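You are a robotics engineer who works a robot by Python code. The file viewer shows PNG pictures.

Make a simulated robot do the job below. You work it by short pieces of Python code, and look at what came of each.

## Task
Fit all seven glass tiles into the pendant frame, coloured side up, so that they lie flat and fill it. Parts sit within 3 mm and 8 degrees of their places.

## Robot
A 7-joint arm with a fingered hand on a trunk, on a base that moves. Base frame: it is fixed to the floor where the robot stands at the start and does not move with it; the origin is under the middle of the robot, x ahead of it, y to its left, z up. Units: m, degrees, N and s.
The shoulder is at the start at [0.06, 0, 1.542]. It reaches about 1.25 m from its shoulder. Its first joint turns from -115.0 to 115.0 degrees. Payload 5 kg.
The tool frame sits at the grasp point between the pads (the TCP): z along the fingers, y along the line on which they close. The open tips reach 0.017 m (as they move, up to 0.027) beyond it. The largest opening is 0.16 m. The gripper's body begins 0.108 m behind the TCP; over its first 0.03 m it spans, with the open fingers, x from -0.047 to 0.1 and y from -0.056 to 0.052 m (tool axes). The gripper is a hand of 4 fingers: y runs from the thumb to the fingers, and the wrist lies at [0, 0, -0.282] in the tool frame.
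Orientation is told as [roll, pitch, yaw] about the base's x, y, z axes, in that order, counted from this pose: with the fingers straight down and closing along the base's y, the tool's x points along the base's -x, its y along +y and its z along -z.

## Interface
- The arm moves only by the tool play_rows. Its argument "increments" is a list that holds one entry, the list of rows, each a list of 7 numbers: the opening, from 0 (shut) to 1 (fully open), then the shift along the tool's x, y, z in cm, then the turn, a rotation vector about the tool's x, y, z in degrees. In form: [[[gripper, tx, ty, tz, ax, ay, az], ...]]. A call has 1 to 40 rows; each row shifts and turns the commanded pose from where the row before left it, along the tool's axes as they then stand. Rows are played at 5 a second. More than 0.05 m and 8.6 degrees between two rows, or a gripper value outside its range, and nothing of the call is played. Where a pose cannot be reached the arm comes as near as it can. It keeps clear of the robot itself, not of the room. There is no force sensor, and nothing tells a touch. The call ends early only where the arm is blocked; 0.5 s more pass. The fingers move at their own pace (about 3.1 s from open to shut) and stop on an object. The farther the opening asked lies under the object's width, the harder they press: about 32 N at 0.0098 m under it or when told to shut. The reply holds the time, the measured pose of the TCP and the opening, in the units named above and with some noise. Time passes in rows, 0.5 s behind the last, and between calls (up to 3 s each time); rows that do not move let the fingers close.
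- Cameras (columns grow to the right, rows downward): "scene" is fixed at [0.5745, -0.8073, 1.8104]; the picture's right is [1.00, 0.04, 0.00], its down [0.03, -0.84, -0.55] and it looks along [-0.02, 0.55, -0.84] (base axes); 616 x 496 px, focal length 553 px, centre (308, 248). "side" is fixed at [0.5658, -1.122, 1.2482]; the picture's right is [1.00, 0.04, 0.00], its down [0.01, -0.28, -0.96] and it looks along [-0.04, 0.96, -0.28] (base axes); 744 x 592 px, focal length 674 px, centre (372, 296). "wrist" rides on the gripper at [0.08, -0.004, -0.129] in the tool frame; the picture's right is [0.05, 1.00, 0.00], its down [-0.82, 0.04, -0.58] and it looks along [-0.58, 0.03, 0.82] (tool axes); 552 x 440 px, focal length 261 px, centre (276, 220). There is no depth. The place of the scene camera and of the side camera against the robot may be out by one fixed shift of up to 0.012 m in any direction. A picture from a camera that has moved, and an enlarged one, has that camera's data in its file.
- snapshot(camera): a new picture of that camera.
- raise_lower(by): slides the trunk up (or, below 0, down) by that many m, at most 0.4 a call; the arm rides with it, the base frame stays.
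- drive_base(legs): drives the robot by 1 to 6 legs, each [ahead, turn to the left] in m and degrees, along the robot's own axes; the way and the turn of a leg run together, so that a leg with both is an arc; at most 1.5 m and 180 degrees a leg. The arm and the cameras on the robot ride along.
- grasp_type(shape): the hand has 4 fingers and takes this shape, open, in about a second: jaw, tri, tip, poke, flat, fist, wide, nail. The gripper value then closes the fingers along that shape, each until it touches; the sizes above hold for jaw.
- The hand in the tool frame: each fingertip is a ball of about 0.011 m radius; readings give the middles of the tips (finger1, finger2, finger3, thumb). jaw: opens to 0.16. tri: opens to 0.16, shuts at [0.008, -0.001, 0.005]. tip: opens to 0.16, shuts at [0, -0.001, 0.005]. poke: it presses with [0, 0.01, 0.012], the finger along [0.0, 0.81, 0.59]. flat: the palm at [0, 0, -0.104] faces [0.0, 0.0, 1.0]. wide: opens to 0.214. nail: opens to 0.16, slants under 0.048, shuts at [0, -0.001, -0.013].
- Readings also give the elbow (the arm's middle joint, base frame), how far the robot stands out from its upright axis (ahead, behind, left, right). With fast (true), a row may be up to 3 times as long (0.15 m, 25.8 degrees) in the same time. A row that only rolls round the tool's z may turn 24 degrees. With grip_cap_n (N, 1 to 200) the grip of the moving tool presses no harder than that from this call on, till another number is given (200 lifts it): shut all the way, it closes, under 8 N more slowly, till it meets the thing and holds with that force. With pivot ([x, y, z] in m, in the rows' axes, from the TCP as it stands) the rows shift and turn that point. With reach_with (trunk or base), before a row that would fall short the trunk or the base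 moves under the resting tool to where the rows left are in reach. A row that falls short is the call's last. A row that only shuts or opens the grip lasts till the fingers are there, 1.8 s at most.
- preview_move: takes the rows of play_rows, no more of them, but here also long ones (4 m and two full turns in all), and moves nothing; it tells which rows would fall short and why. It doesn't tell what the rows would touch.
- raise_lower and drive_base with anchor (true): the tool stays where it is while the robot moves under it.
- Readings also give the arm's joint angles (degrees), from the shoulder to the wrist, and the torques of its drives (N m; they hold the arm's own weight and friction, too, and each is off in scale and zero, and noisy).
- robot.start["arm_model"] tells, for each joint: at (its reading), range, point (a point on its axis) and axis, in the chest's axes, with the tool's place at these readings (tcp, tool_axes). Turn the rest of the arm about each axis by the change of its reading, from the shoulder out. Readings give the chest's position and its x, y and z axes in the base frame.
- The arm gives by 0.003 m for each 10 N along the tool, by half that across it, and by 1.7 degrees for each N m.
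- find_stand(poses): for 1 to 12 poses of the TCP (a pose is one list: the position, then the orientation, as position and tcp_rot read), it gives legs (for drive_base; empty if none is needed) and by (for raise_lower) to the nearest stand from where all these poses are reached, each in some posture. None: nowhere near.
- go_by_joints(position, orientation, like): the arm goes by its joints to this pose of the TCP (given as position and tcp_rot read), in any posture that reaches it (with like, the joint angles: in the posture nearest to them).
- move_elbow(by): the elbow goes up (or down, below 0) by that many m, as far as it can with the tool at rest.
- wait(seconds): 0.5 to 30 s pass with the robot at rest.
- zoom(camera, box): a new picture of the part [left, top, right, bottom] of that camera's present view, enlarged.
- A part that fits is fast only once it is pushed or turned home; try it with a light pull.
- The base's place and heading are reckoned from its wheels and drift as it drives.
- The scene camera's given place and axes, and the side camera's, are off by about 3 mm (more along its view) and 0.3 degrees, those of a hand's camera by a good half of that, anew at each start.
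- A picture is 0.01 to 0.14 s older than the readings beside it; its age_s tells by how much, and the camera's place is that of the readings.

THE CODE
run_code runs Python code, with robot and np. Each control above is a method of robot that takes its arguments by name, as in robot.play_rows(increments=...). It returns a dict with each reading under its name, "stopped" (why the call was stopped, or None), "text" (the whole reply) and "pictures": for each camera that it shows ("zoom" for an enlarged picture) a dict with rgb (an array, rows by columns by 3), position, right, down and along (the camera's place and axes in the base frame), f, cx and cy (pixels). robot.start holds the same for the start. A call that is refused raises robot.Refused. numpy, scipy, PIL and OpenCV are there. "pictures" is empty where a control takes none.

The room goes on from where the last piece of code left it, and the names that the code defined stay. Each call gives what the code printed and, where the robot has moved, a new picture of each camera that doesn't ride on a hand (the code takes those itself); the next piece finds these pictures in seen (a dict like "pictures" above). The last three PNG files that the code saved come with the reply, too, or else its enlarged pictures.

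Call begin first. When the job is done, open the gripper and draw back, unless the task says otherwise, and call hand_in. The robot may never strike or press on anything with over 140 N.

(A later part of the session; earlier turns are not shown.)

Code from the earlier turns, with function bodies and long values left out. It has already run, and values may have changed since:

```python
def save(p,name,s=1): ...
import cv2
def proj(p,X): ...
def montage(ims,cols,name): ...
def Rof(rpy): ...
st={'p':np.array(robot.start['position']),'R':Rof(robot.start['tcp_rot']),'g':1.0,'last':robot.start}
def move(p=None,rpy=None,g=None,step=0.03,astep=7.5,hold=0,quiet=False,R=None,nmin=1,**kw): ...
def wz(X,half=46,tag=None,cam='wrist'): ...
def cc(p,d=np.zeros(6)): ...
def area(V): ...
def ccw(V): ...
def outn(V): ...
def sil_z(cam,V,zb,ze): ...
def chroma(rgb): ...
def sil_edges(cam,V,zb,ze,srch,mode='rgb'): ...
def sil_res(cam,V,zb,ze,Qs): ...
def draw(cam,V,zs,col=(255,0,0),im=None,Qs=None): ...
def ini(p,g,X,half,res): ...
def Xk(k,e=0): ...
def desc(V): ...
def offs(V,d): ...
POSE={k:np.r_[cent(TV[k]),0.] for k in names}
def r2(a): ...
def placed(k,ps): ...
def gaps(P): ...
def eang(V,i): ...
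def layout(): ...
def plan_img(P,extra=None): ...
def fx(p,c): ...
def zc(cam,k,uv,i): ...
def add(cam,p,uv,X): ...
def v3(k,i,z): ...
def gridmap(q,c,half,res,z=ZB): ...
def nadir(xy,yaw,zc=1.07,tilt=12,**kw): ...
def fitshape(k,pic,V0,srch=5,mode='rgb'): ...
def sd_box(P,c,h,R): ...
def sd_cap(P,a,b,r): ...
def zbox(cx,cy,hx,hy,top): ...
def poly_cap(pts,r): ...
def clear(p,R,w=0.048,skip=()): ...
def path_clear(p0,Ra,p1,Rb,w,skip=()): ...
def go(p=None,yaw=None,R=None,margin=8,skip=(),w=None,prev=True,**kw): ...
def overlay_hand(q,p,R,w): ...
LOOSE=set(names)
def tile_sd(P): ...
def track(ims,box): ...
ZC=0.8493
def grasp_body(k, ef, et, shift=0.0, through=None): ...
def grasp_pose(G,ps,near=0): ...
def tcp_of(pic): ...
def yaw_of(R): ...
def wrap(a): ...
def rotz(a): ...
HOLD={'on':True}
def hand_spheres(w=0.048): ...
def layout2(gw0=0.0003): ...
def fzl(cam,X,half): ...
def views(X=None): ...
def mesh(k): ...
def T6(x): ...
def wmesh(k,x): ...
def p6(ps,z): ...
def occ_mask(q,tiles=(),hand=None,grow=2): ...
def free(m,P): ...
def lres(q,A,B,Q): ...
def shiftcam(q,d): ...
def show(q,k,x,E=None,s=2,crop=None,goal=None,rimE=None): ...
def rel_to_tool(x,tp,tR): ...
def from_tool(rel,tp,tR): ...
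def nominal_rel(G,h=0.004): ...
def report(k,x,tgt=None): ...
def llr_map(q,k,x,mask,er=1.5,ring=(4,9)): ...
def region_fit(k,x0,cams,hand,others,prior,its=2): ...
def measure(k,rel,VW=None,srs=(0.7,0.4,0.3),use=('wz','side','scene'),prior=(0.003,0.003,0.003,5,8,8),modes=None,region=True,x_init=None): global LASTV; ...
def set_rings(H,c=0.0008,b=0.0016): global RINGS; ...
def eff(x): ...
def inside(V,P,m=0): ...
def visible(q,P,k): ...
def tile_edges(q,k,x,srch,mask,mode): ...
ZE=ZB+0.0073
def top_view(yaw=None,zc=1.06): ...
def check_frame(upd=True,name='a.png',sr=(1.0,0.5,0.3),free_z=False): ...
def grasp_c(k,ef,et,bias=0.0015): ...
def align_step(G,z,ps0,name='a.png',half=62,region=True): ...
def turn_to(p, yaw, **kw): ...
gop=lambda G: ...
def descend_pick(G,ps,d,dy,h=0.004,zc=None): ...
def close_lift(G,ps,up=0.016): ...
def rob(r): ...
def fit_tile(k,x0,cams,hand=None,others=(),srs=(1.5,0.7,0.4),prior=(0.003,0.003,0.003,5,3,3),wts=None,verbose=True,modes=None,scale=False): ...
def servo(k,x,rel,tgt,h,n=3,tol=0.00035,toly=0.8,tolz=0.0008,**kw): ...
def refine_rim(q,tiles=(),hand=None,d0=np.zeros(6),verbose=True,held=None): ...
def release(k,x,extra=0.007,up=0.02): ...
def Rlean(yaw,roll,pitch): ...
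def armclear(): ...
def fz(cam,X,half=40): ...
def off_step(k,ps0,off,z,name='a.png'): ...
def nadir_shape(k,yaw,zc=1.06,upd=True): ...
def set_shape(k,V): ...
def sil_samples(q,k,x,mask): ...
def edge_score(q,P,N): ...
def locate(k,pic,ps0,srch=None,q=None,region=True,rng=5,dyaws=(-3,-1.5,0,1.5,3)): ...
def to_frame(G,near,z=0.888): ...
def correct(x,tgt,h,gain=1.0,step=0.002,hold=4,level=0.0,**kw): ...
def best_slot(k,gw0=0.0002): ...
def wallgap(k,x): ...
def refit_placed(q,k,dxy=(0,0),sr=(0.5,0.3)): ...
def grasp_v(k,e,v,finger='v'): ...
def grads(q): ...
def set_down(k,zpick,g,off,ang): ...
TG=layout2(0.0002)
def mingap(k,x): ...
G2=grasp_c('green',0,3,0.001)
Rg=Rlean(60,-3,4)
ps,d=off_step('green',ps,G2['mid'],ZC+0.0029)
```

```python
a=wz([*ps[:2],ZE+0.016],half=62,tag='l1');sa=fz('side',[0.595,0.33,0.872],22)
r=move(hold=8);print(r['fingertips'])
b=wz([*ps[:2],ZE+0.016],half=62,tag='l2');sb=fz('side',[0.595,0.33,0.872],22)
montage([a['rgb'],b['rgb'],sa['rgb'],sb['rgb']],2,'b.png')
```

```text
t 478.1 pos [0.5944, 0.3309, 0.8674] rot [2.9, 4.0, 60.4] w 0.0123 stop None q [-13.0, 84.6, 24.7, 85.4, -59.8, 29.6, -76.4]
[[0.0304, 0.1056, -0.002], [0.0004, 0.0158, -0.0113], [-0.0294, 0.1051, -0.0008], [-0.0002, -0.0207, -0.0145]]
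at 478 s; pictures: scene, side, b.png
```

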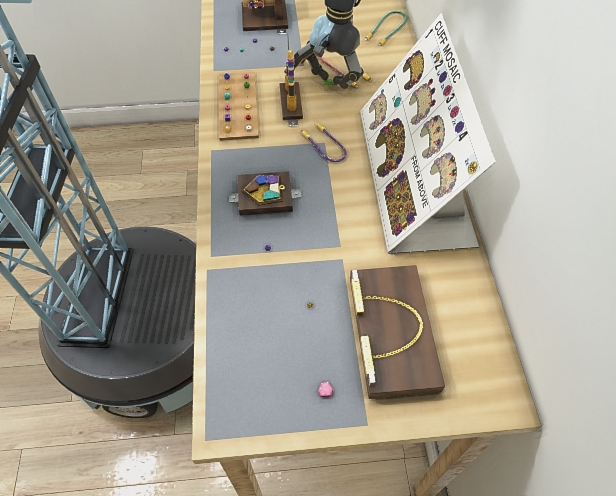

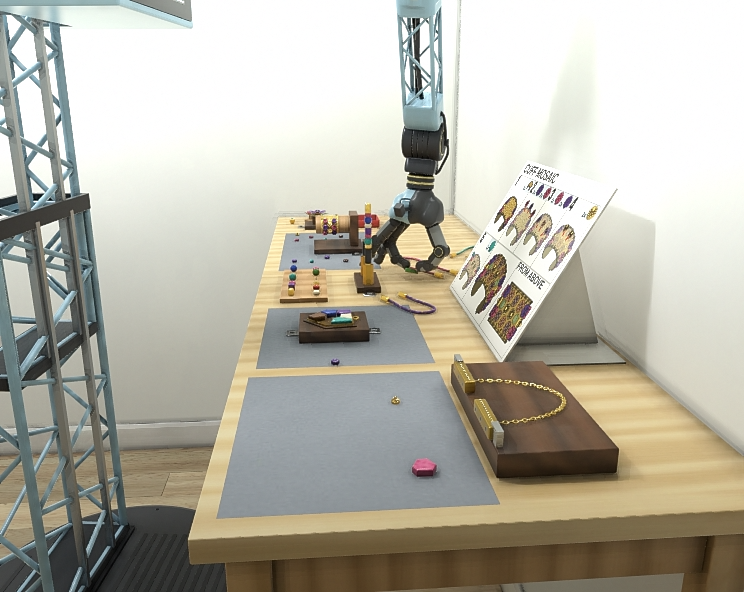

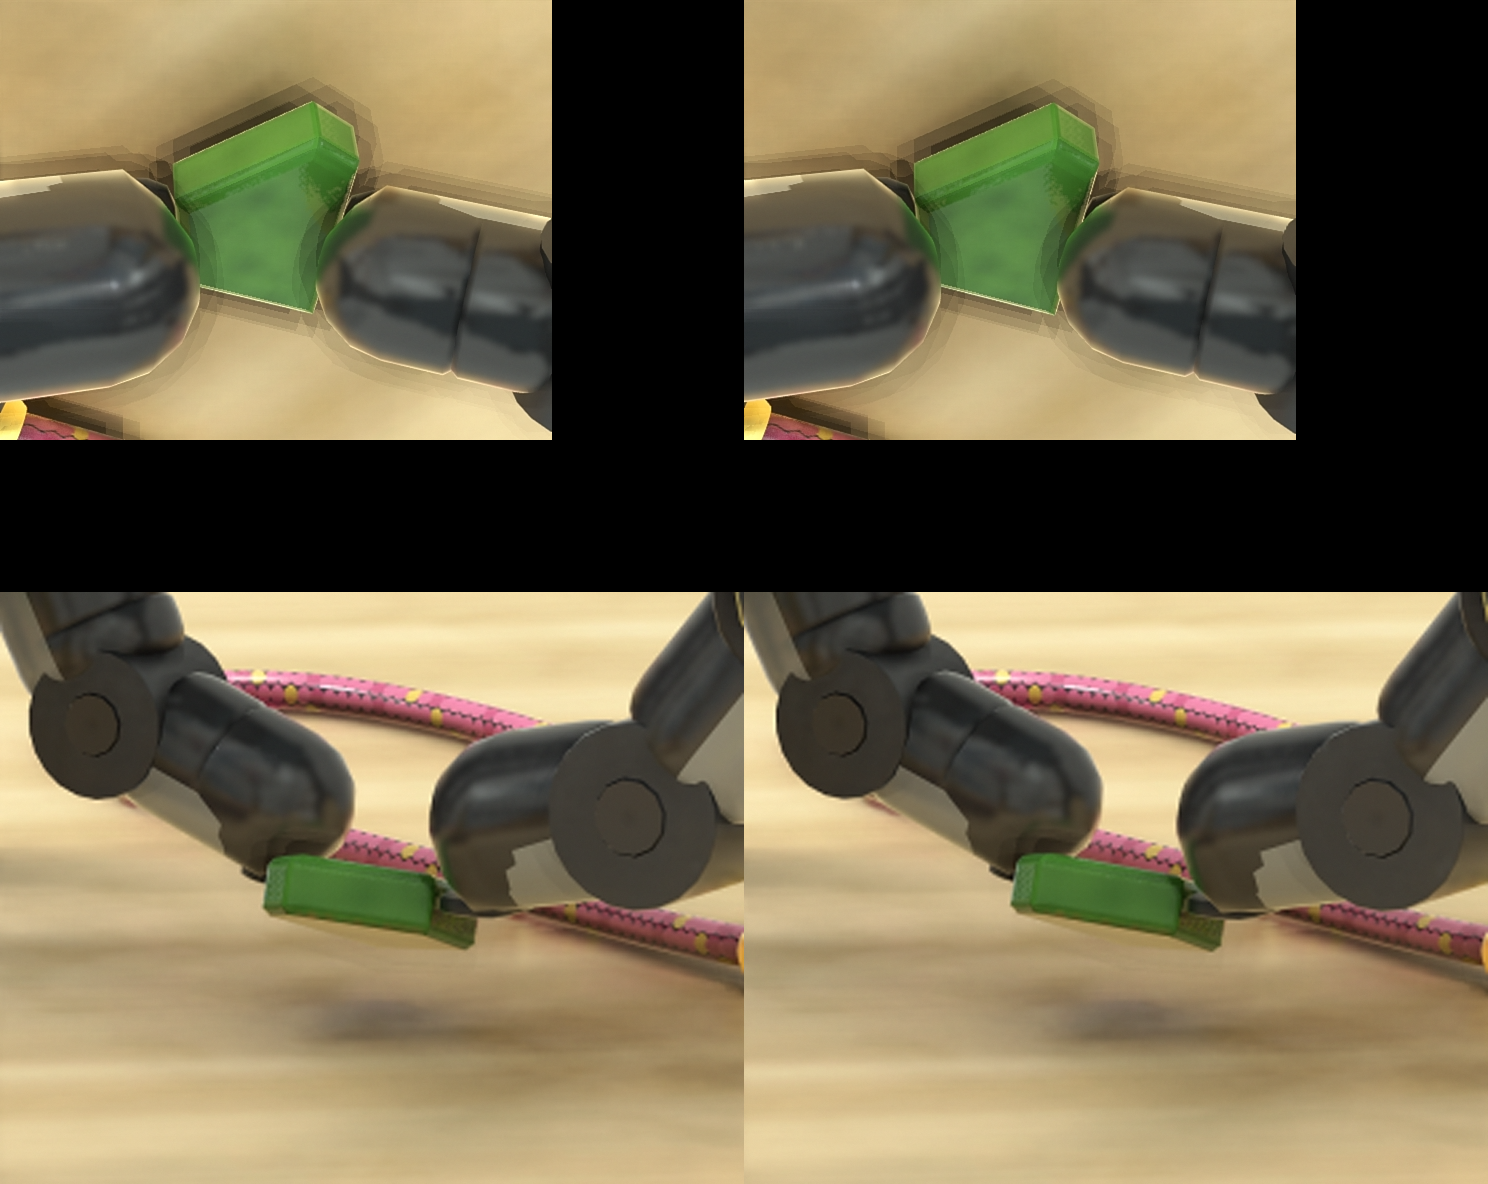

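```python
def held_pic(half=62):
    r=st['last'];return wz(np.array(r['position'])+[0,0,0.003],half=half,tag='held')
go(st['p']+[0,0,0.03],step=0.01,margin=5,quiet=True);a=held_pic();print(st['last']['width'])
go([*st['p'][:2],1.085],step=0.02,quiet=True);b=held_pic();print(st['last']['width'])
montage([a['rgb'],b['rgb']],2,'b.png')
```

```text
0.0124
0.0117
at 482 s; pictures: scene, side, b.png
```

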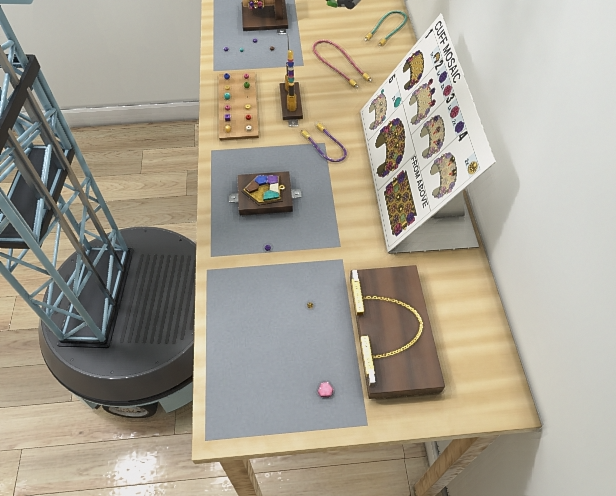

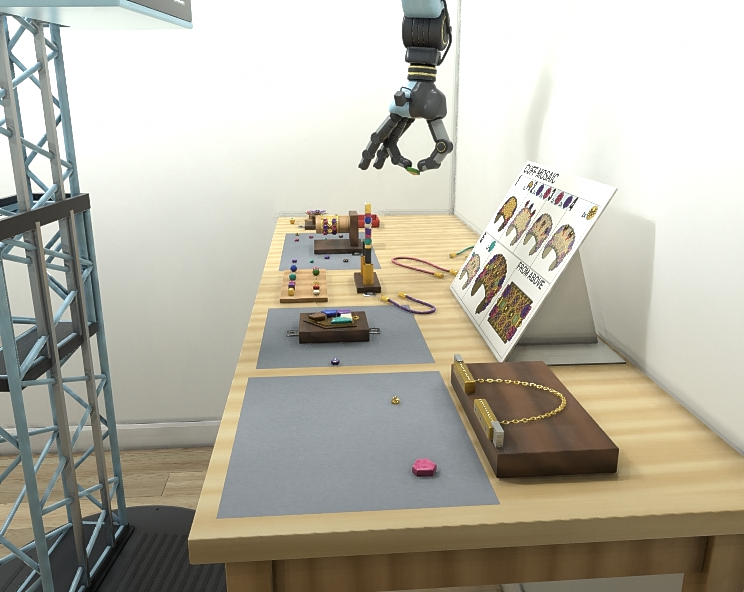

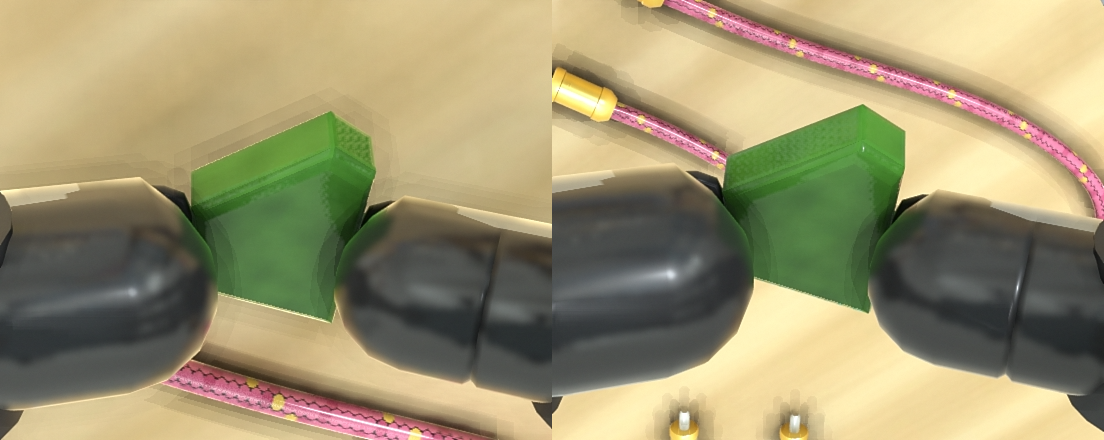

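```python
P=np.array(st['last']['position']);print(st['last']['fingertips'])
sa=fz('side',P,22);r=move(hold=2);print(r['fingertips']);sb=fz('side',P,22);b=held_pic()
montage([sa['rgb'],sb['rgb'],b['rgb']],2,'b.png')
```

```text
[[0.0304, 0.1056, -0.002], [0.0, 0.0149, -0.0107], [-0.0294, 0.1051, -0.0008], [0.0006, -0.0226, -0.0132]]
t 482.4 pos [0.5951, 0.3332, 1.087] rot [2.9, 4.0, 60.3] w 0.0117 stop None q [-6.7, 63.6, 33.1, 101.2, -52.9, 37.8, -78.4]
[[0.0304, 0.1056, -0.002], [0.0, 0.0149, -0.0107], [-0.0294, 0.1051, -0.0008], [0.0006, -0.0226, -0.0132]]
at 482 s; pictures: scene, side, b.png
```

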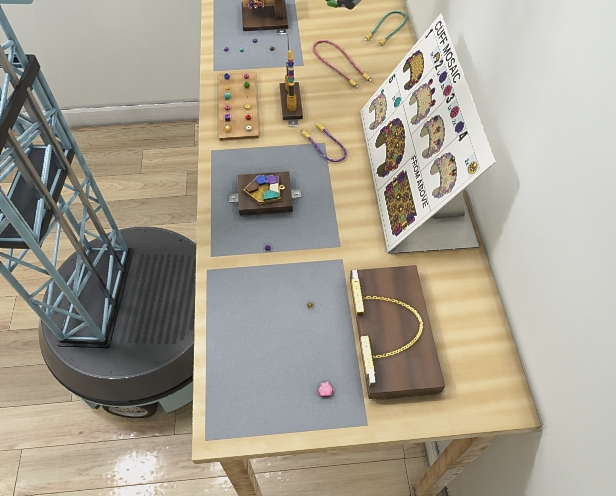

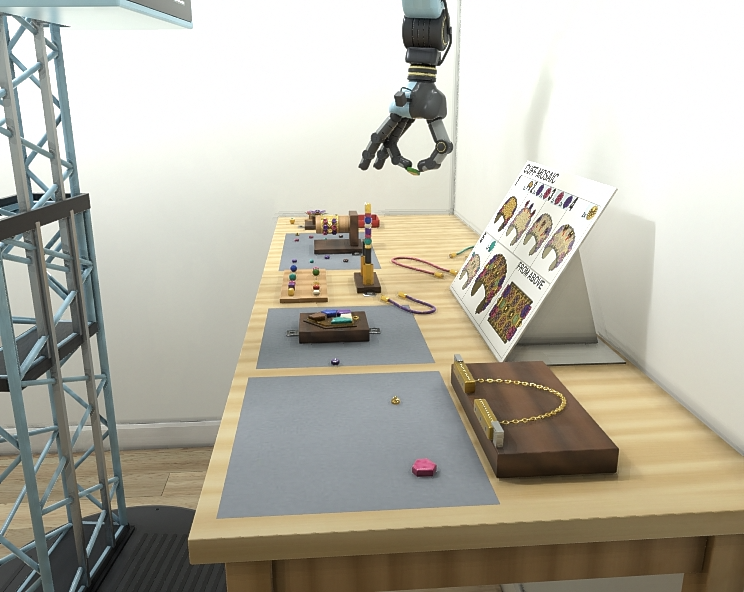

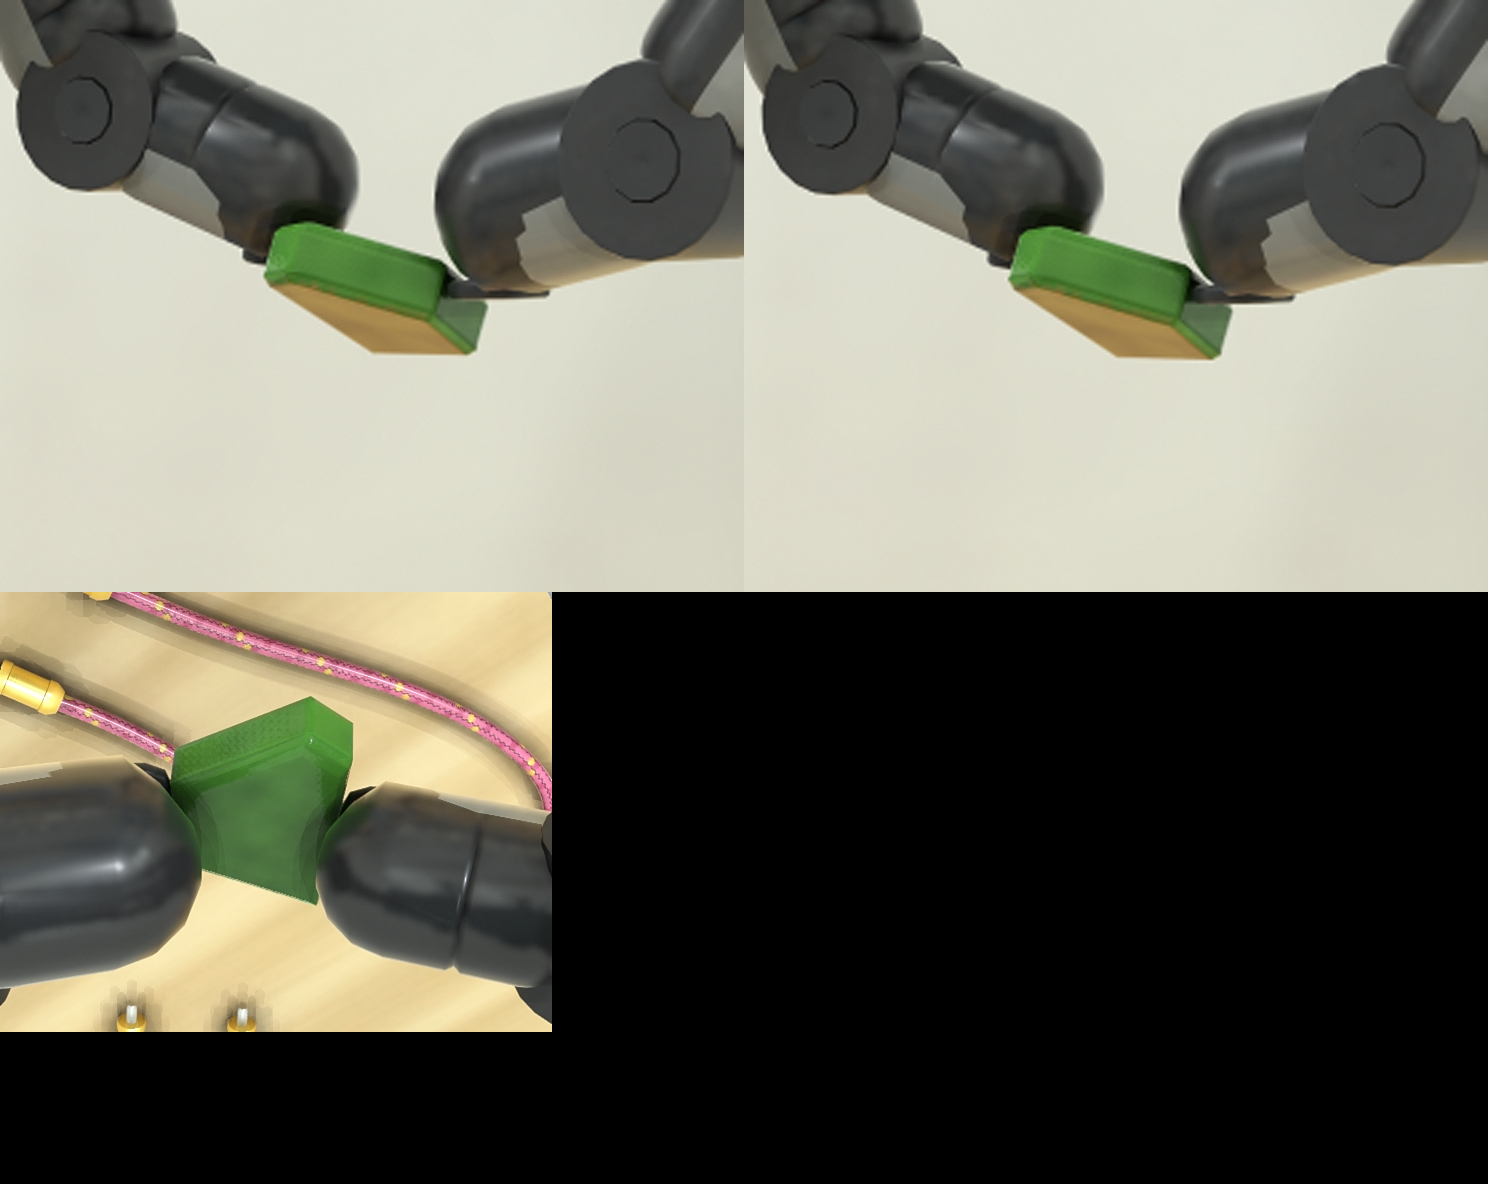

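```python
go([0.575,0.10,1.07],step=0.022,quiet=True);print(st['last']['width'],armclear())
go([0.56,-0.10,0.96],step=0.022,quiet=True);print(st['last']['width'],armclear())
Rs=Rlean(50,-3,4)
go([0.46,-0.37,0.905],R=Rs,step=0.022,astep=3,hold=2);st['yaw']=50
P=np.array(st['last']['position'])
montage([fz('side',P-[0,0,0.015],40)['rgb'],held_pic()['rgb']],2,'b.png')
```

```text
0.0112 {'sign': 0.278, 'wall': 0.232, 'spike1': 0.292, 'spike2': 0.329}
0.0112 {'sign': 0.244, 'wall': 0.27, 'spike1': 0.33, 'spike2': 0.397}
t 491.1 pos [0.4636, -0.3688, 0.9061] rot [3.2, 3.8, 50.6] w 0.0119 stop None q [50.9, 74.3, 11.8, 103.2, -70.9, 16.5, -117.4]
at 491 s; pictures: scene, side, b.png
```

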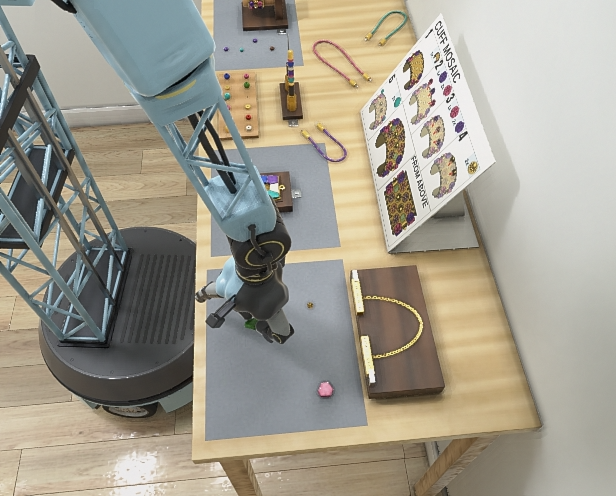

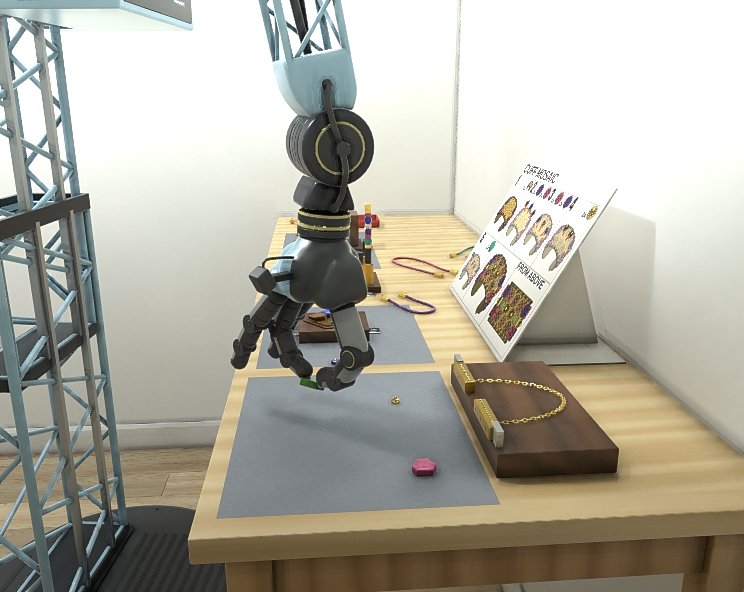

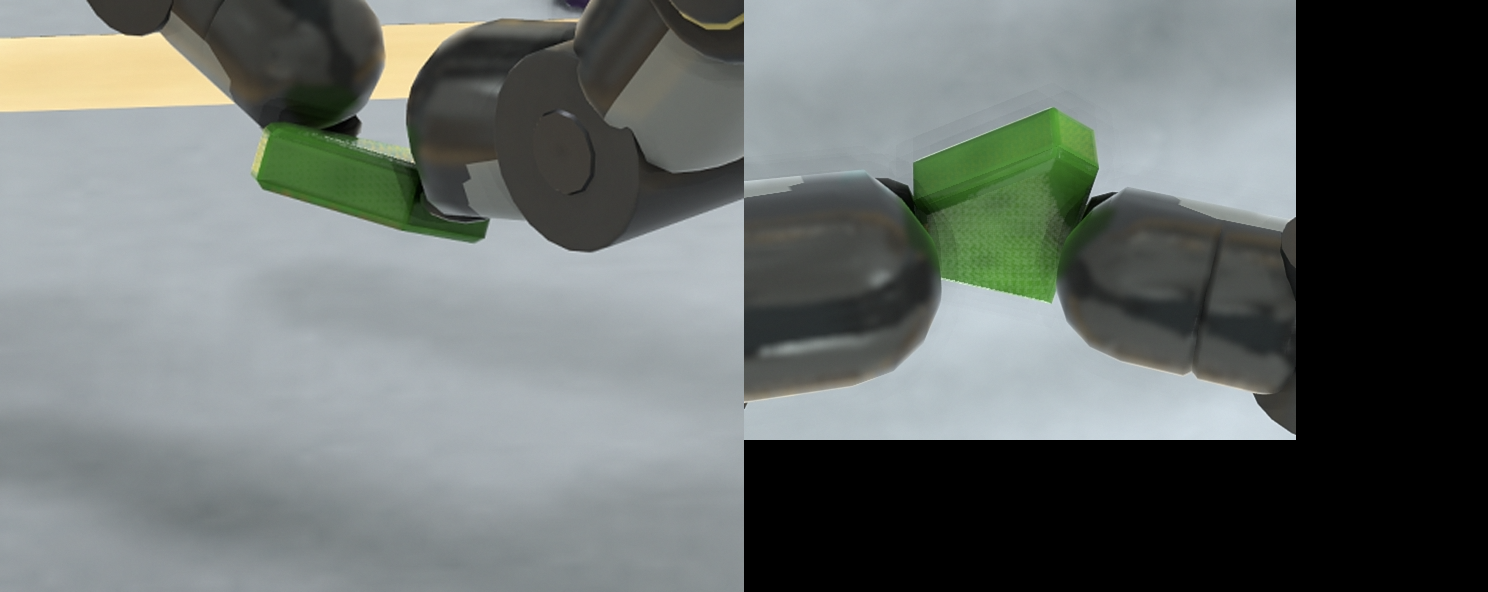

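```python
go([*st['p'][:2],0.868],hold=2,step=0.01,margin=3,quiet=True)
r=move(st['p']+[0,0,0.8605-st['last']['position'][2]],step=0.003,hold=3,grip_cap_n=2)
P=np.array(st['last']['position']);s1=fz('side',P-[0,0,0.002],35)['rgb']
r=move(st['p']+[0,0,0.8555-st['last']['position'][2]],step=0.0015,hold=3);print(r['fingertips'])
montage([s1,fz('side',P-[0,0,0.002],35)['rgb'],held_pic()['rgb']],2,'b.png')
```

```text
t 493.8 pos [0.4661, -0.3711, 0.8618] rot [3.2, 3.8, 50.6] w 0.0124 stop None q [49.6, 79.1, 10.2, 98.9, -71.7, 15.0, -116.5]
t 495.5 pos [0.4661, -0.3695, 0.8549] rot [3.2, 3.8, 50.6] w 0.0123 stop None q [49.3, 79.8, 10.0, 98.2, -71.8, 14.8, -116.3]
[[0.0299, 0.1146, -0.0076], [0.0003, 0.0154, -0.0112], [-0.0297, 0.1146, -0.008], [0.0001, -0.022, -0.0143]]
at 496 s; pictures: scene, side, b.png
```

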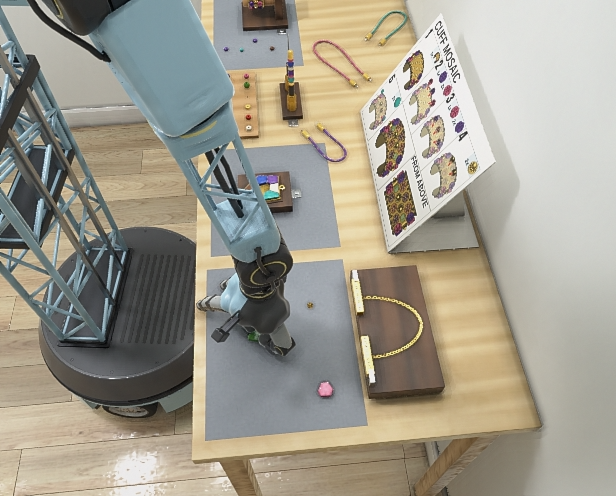

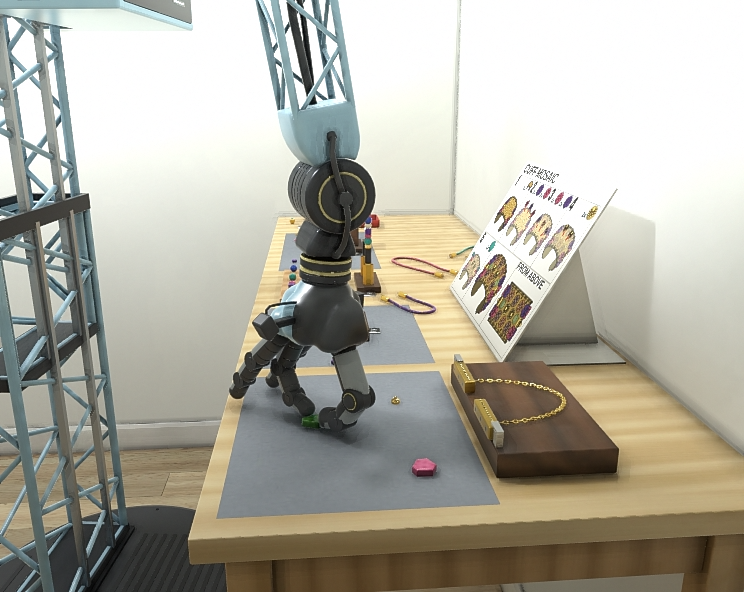

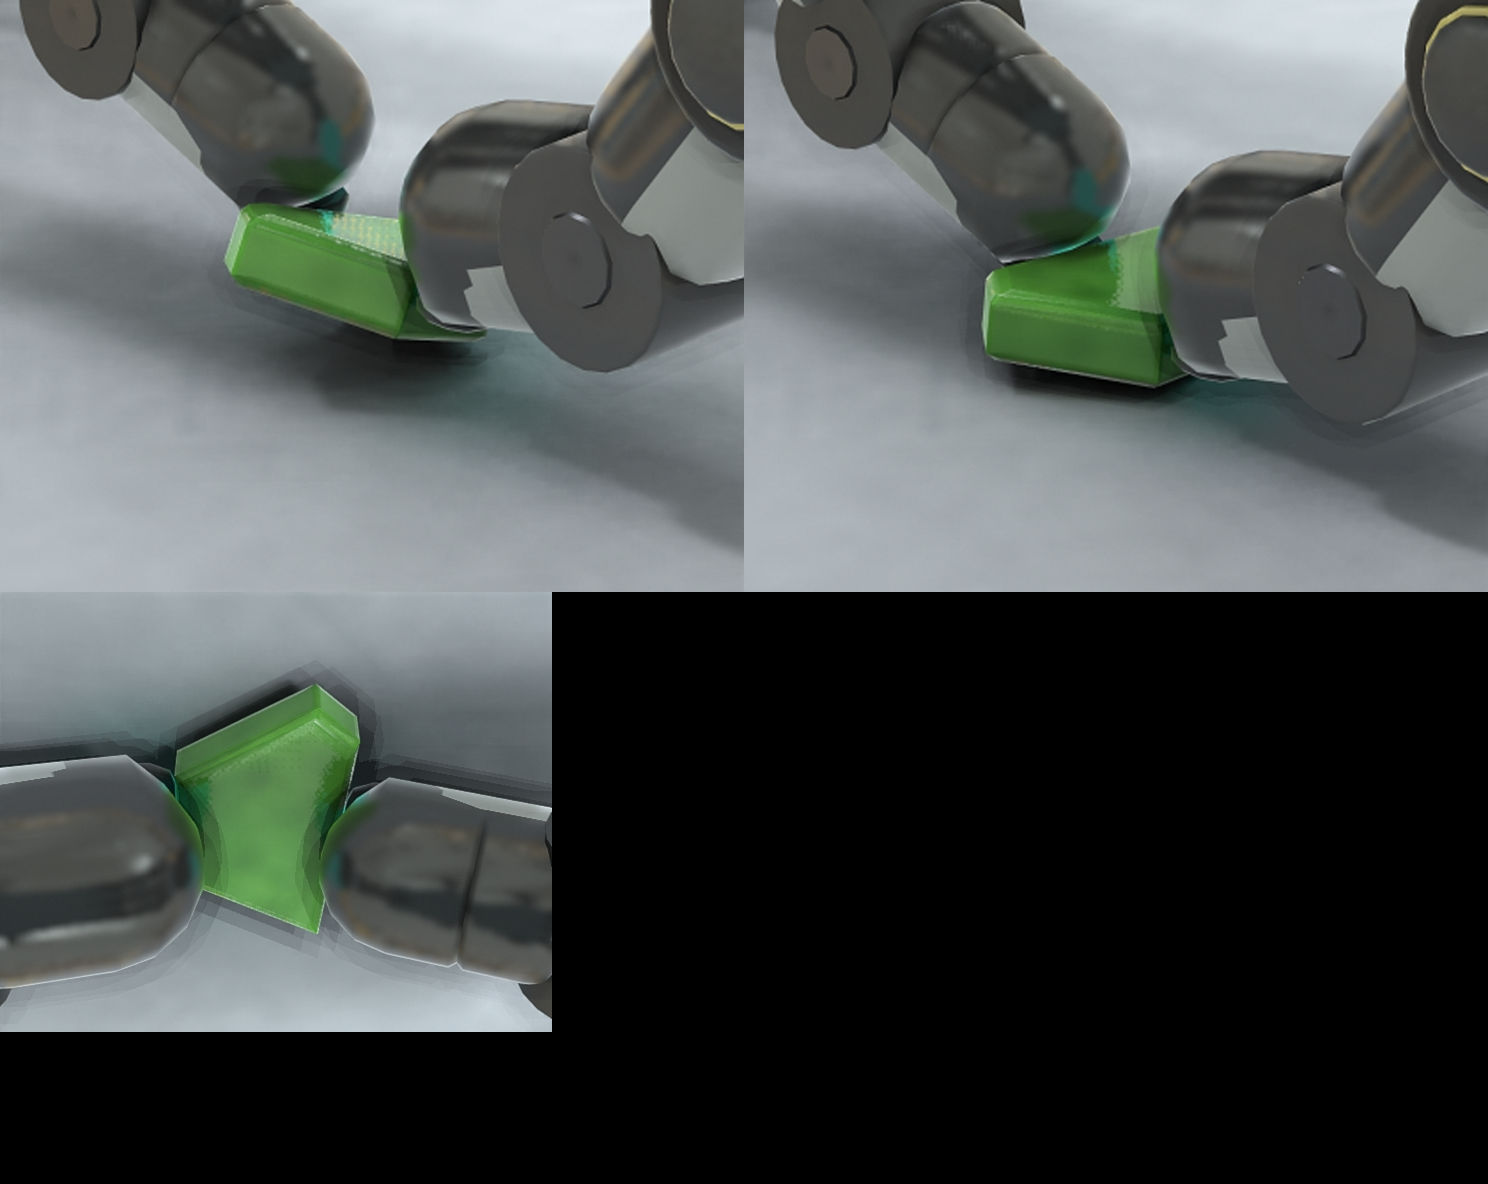

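```python
r=move(st['p']+[0,0,-0.0015],step=0.001,hold=3)
c=np.array(r['position'][:2])
move(g=gop(G2),hold=4,quiet=True);HOLD['on']=False
move(st['p']+[0,0,0.03],step=0.006,quiet=True)
POSE['green']=np.r_[c-r2(-10)@G2['mid'],-10];LOOSE.add('green')
go([*st['p'][:2],0.93],yaw=50,quiet=True)
turn_to([0.46,-0.37,0.94],-128,step=0.03)
V,pic=nadir_shape('green',-128)
```

```text
t 496.6 pos [0.4649, -0.3697, 0.8543] rot [3.2, 3.8, 50.6] w 0.0124 stop None q [49.2, 79.9, 9.9, 98.2, -71.9, 14.7, -116.2]
t 506.7 pos [0.4673, -0.3694, 0.9413] rot [-0.1, 0.0, -127.8] w 0.0272 stop None q [41.9, 68.8, -0.5, 108.1, 11.3, 3.1, -15.6]
green [  0.46711066  -0.37151958 -13.01953981] 0.6690168825068354
old <71> 31.4 <124> 7.1 <109> 20.0 <119> 16.9 <117> 20.8 567
new <71> 31.7 <124> 7.0 <109> 19.9 <119> 17.0 <117> 20.6 568
at 509 s; pictures: scene, side, a.png
```

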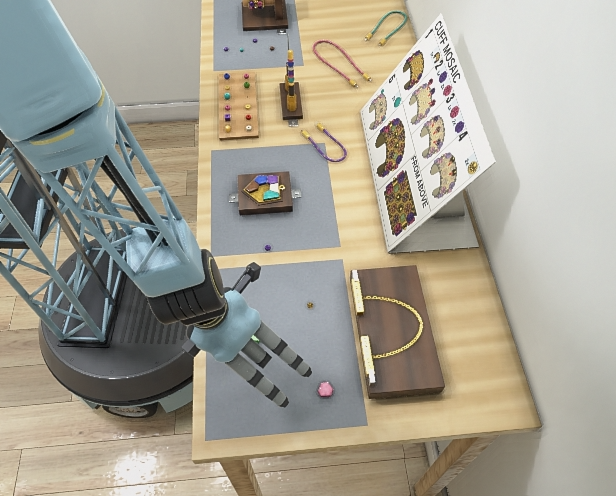

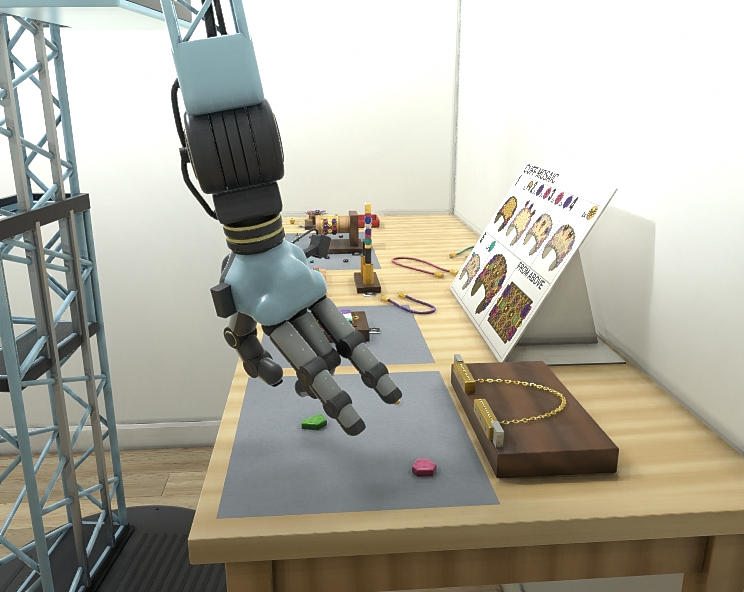

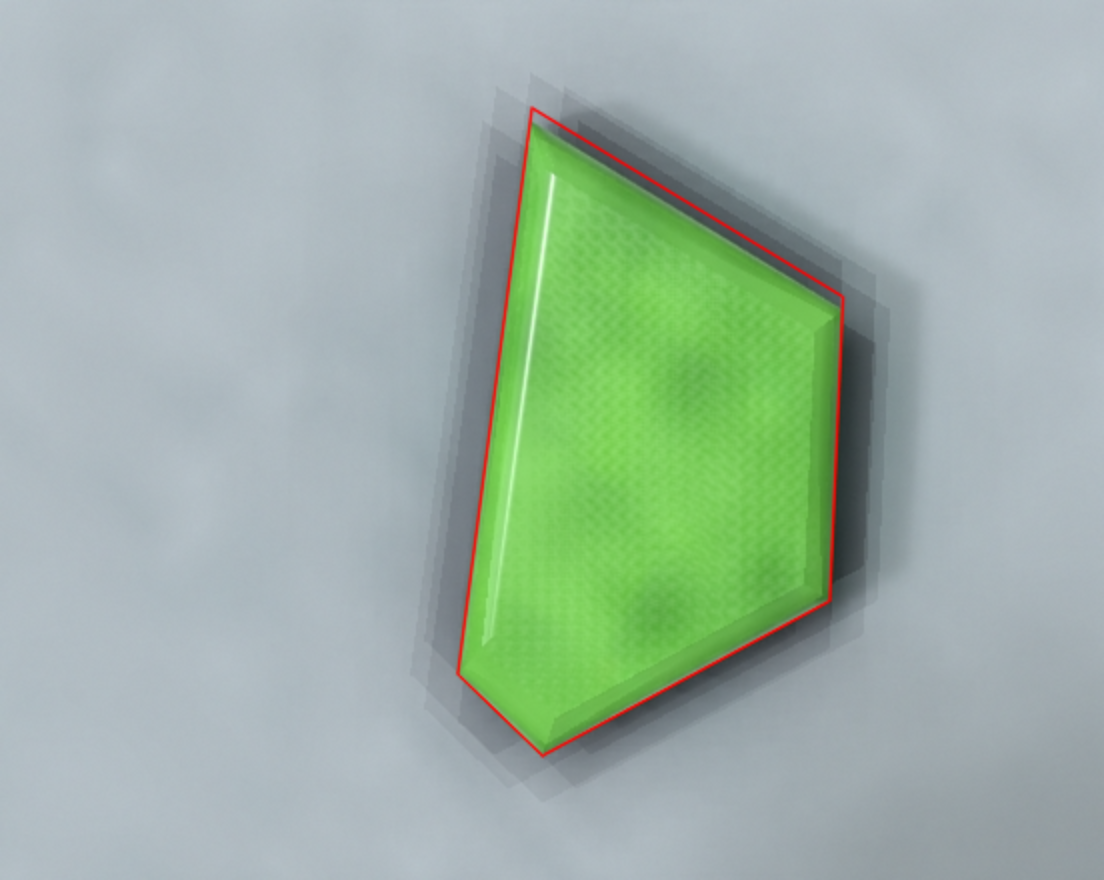

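```python
from scipy.ndimage import map_coordinates
def colshape(pic,V,chan,z=None,sr=0.0014):
    z=ZE if z is None else z
    q=cc(pic);I=chan(q['rgb'].astype(float));n=outn(V);L=[]
    for i in range(len(V)):
        a,b=V[i],V[(i+1)%len(V)];ln=np.linalg.norm(b-a);ts=np.linspace(0.0012/ln,1-0.0012/ln,25);s=np.linspace(-sr,sr,57);pts=[]
        for t in ts:
            P=a+(b-a)*t+s[:,None]*n[i];uv=proj(q,np.c_[P,np.full(len(P),z)]);v=map_coordinates(I,[uv[:,1]-0.5,uv[:,0]-0.5],order=1)
            lo=v[-6:].mean();g=-np.gradient(v);j=np.argmax(g);jj=np.arange(max(j-3,0),min(j+4,len(s)));wv=np.clip(g[jj],0,None);pts.append(a+(b-a)*t+n[i]*(s[jj]@wv/wv.sum()))
        pts=np.array(pts);c=pts.mean(0);u=np.linalg.svd(pts-c)[2];nn=u[1]*np.sign(u[1]@n[i]);L.append((nn,nn@c))
    W=np.array([np.linalg.solve(np.array([L[i-1][0],L[i][0]]),[L[i-1][1],L[i][1]]) for i in range(len(V))])
    return W,q
grn=lambda I:I[...,1]-(I[...,0]+I[...,2])/2
W,q=colshape(pic,V,grn);print(desc(W),area(W)*1e6)
save(cv2.resize(draw(q,W,[ZE]),None,fx=2,fy=2),'a.png')
```

```text
<71> 30.9 <124> 7.0 <108> 20.1 <120> 16.0 <117> 20.7 550.2884891727539
at 509 s; pictures: a.png
```

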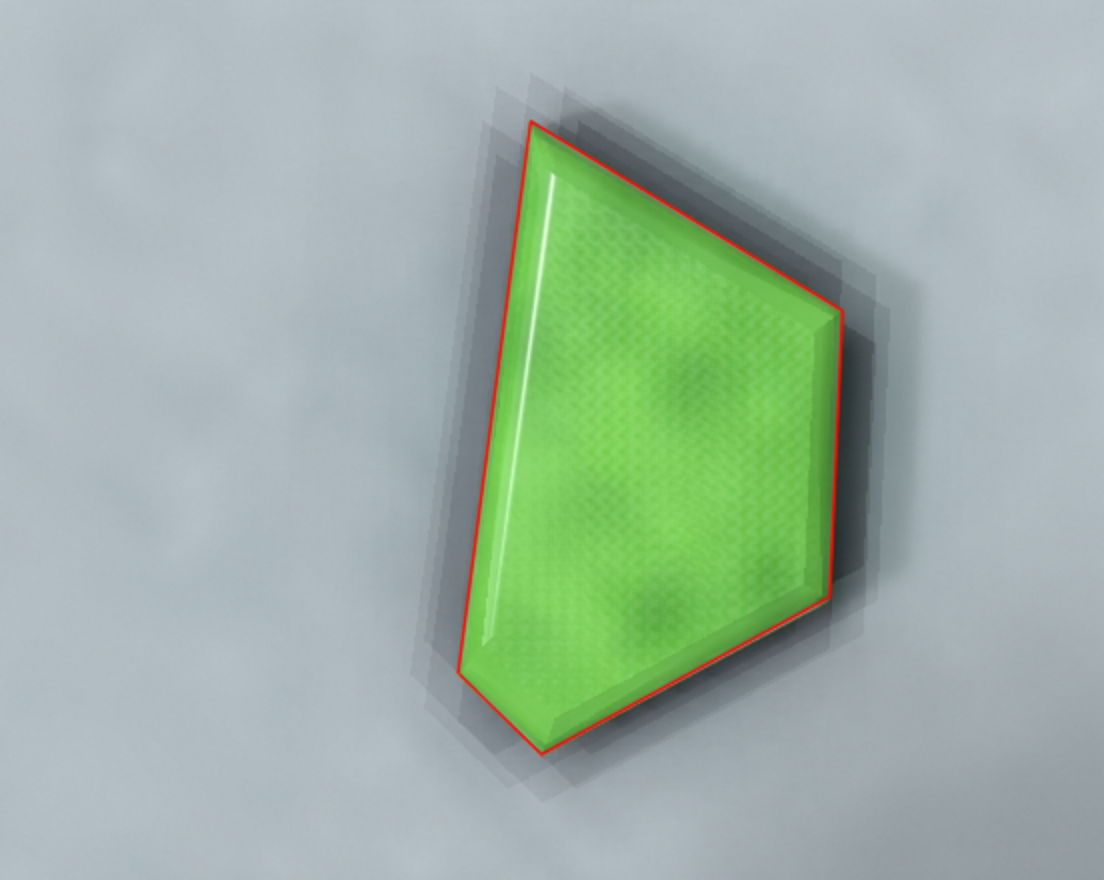

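```python
set_shape('green',W);TG['green']=best_slot('green');print(TG['green'])
go([*st['p'][:2],0.97],quiet=True)
p,R=nadir(POSE['pink'][:2],-128,zc=1.06);print(p,clear(p,R,0.028)[:3])
Vp,picp=nadir_shape('pink',-128)
pnk=lambda I:I[...,0]-I[...,1]
Wp,q=colshape(picp,Vp,pnk);print(desc(Wp),area(Wp)*1e6)
save(cv2.resize(draw(q,Wp,[ZE]),None,fx=2,fy=2),'a.png')
```

```text
green: err xy [-0.06 -0.12] yaw -0.14 above floor 0.00 tilt [0. 0.] wall gaps [0.13, 0.24] | brown [1.48 1.3 ] | teal [0.76 0.78]
[ 4.45190563e-01 -5.24399952e-02  7.92503981e+01]
[ 0.56984211 -0.51532288  0.9162958 ] [(60.3, 'table', 'sparetip'), (67.3, 'tiles', 'tip'), (84.0, 'clamp', 'spare')]
pink [ 0.59719126 -0.47174148  0.09504785] 0.31755336953175894
old <114> 11.6 <122> 16.0 <128> 9.3 <119> 16.6 <117> 12.4 <120> 16.5 484
new <114> 11.7 <122> 16.1 <129> 9.3 <118> 16.8 <117> 12.5 <120> 16.4 487
<114> 11.7 <122> 16.0 <129> 9.3 <118> 16.8 <117> 12.5 <120> 16.4 487.13698539429305
at 513 s; pictures: scene, side, a.png
```

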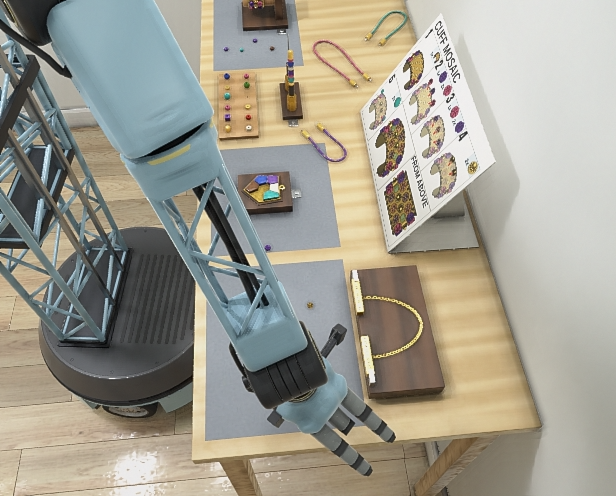

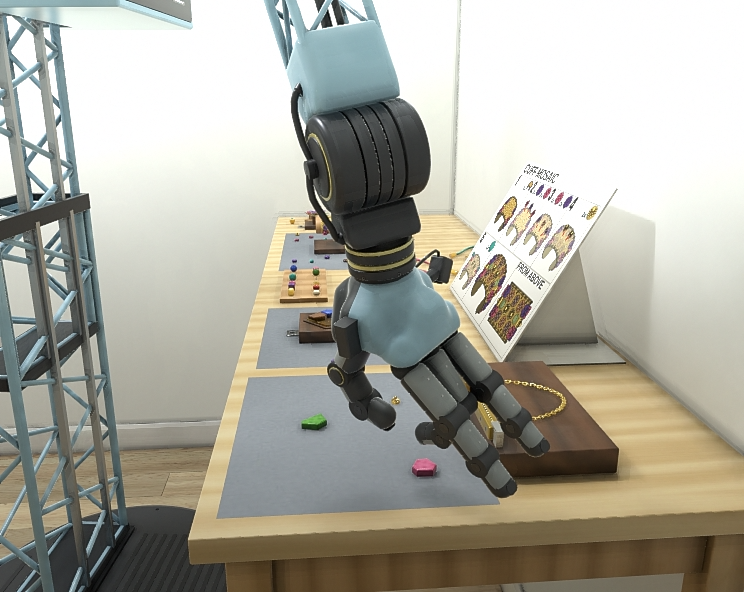

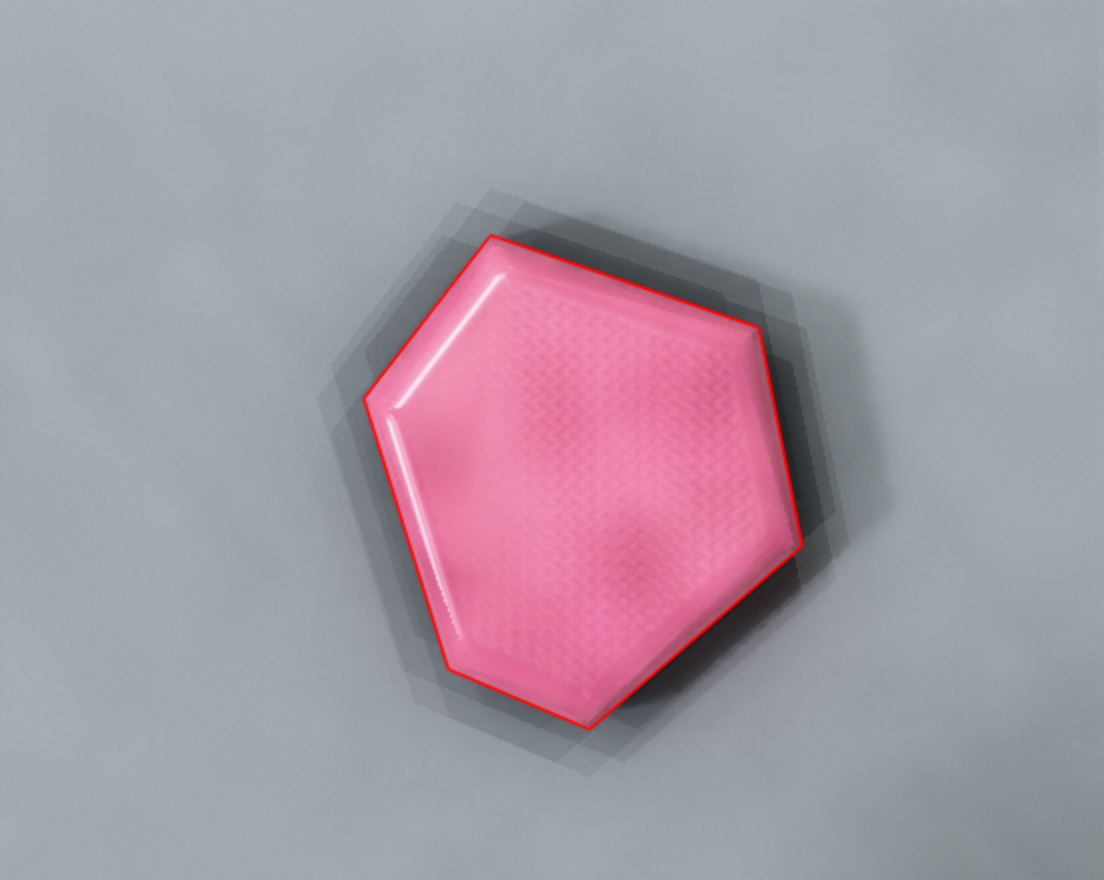

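```python
set_shape('pink',Wp)
G=grasp_body('green',3,0,through=0.0);print(G)
m,yaw=grasp_pose(G,POSE['green'],-128);print(m,yaw,grasp_pose(G,TG['green'],-38))
print(clear(np.r_[m,0.853],Rof([0,0,yaw]),0.028,skip=('table',))[:4])
go([*st['p'][:2],0.94],quiet=True)
go([*m,0.93],yaw=yaw,g=gop(G),quiet=True);st['yaw']=yaw
go([*m,0.885],hold=3,step=0.015,quiet=True,margin=3)
ps,d,dy=align_step(G,0.862,POSE['green'])
ps=descend_pick(G,ps,d,dy,h=0.0032)
save(fz('side',[*ps[:2],0.858],35)['rgb'],'b.png')
```

```text
{'k': 'green', 'mid': array([ 0.00106591, -0.00055802]), 'ax': array([ 0.88593787, -0.46380393]), 'w': np.float64(0.0208966731062922), 'lo': np.float64(-0.006425894405470988), 'hi': np.float64(0.009582985231856626), 's': 0.0}
[ 0.46777932 -0.37246276] -130.6523819761961 (array([ 0.4459376 , -0.05149687]), np.float64(-38.38244402090842))
[(-3.5, 'tiles', 'tip'), (69.3, 'clamp', 'sparetip'), (74.6, 'block', 'sparetip'), (93.7, 'beads', 'spare')]
tile [  0.468   -0.3705 -13.0161] fit px 0.28 tcp [ 0.4746 -0.3696  0.8884] err mm [ -5.7  -1.7 -26.4] dyaw -0.1
tile [  0.4671  -0.3706 -13.1467] fit px 0.45 tcp [ 0.4687 -0.3718  0.8601] err mm [-0.7  0.4 -7.6] dyaw -0.3
tile [  0.4667  -0.3714 -13.0051] fit px 0.28 tcp [ 0.4689 -0.3719  0.8528] err mm [-1.3 -0.2 -0.3] dyaw -0.2
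  dz -0.67
tile [  0.4676  -0.3703 -13.1298] fit px 0.37 tcp [ 0.469  -0.3712  0.8524] err mm [-0.4  0.1  0.1] dyaw -0.2
  dz 0.42
at 521 s; pictures: scene, side, a.png, b.png
```

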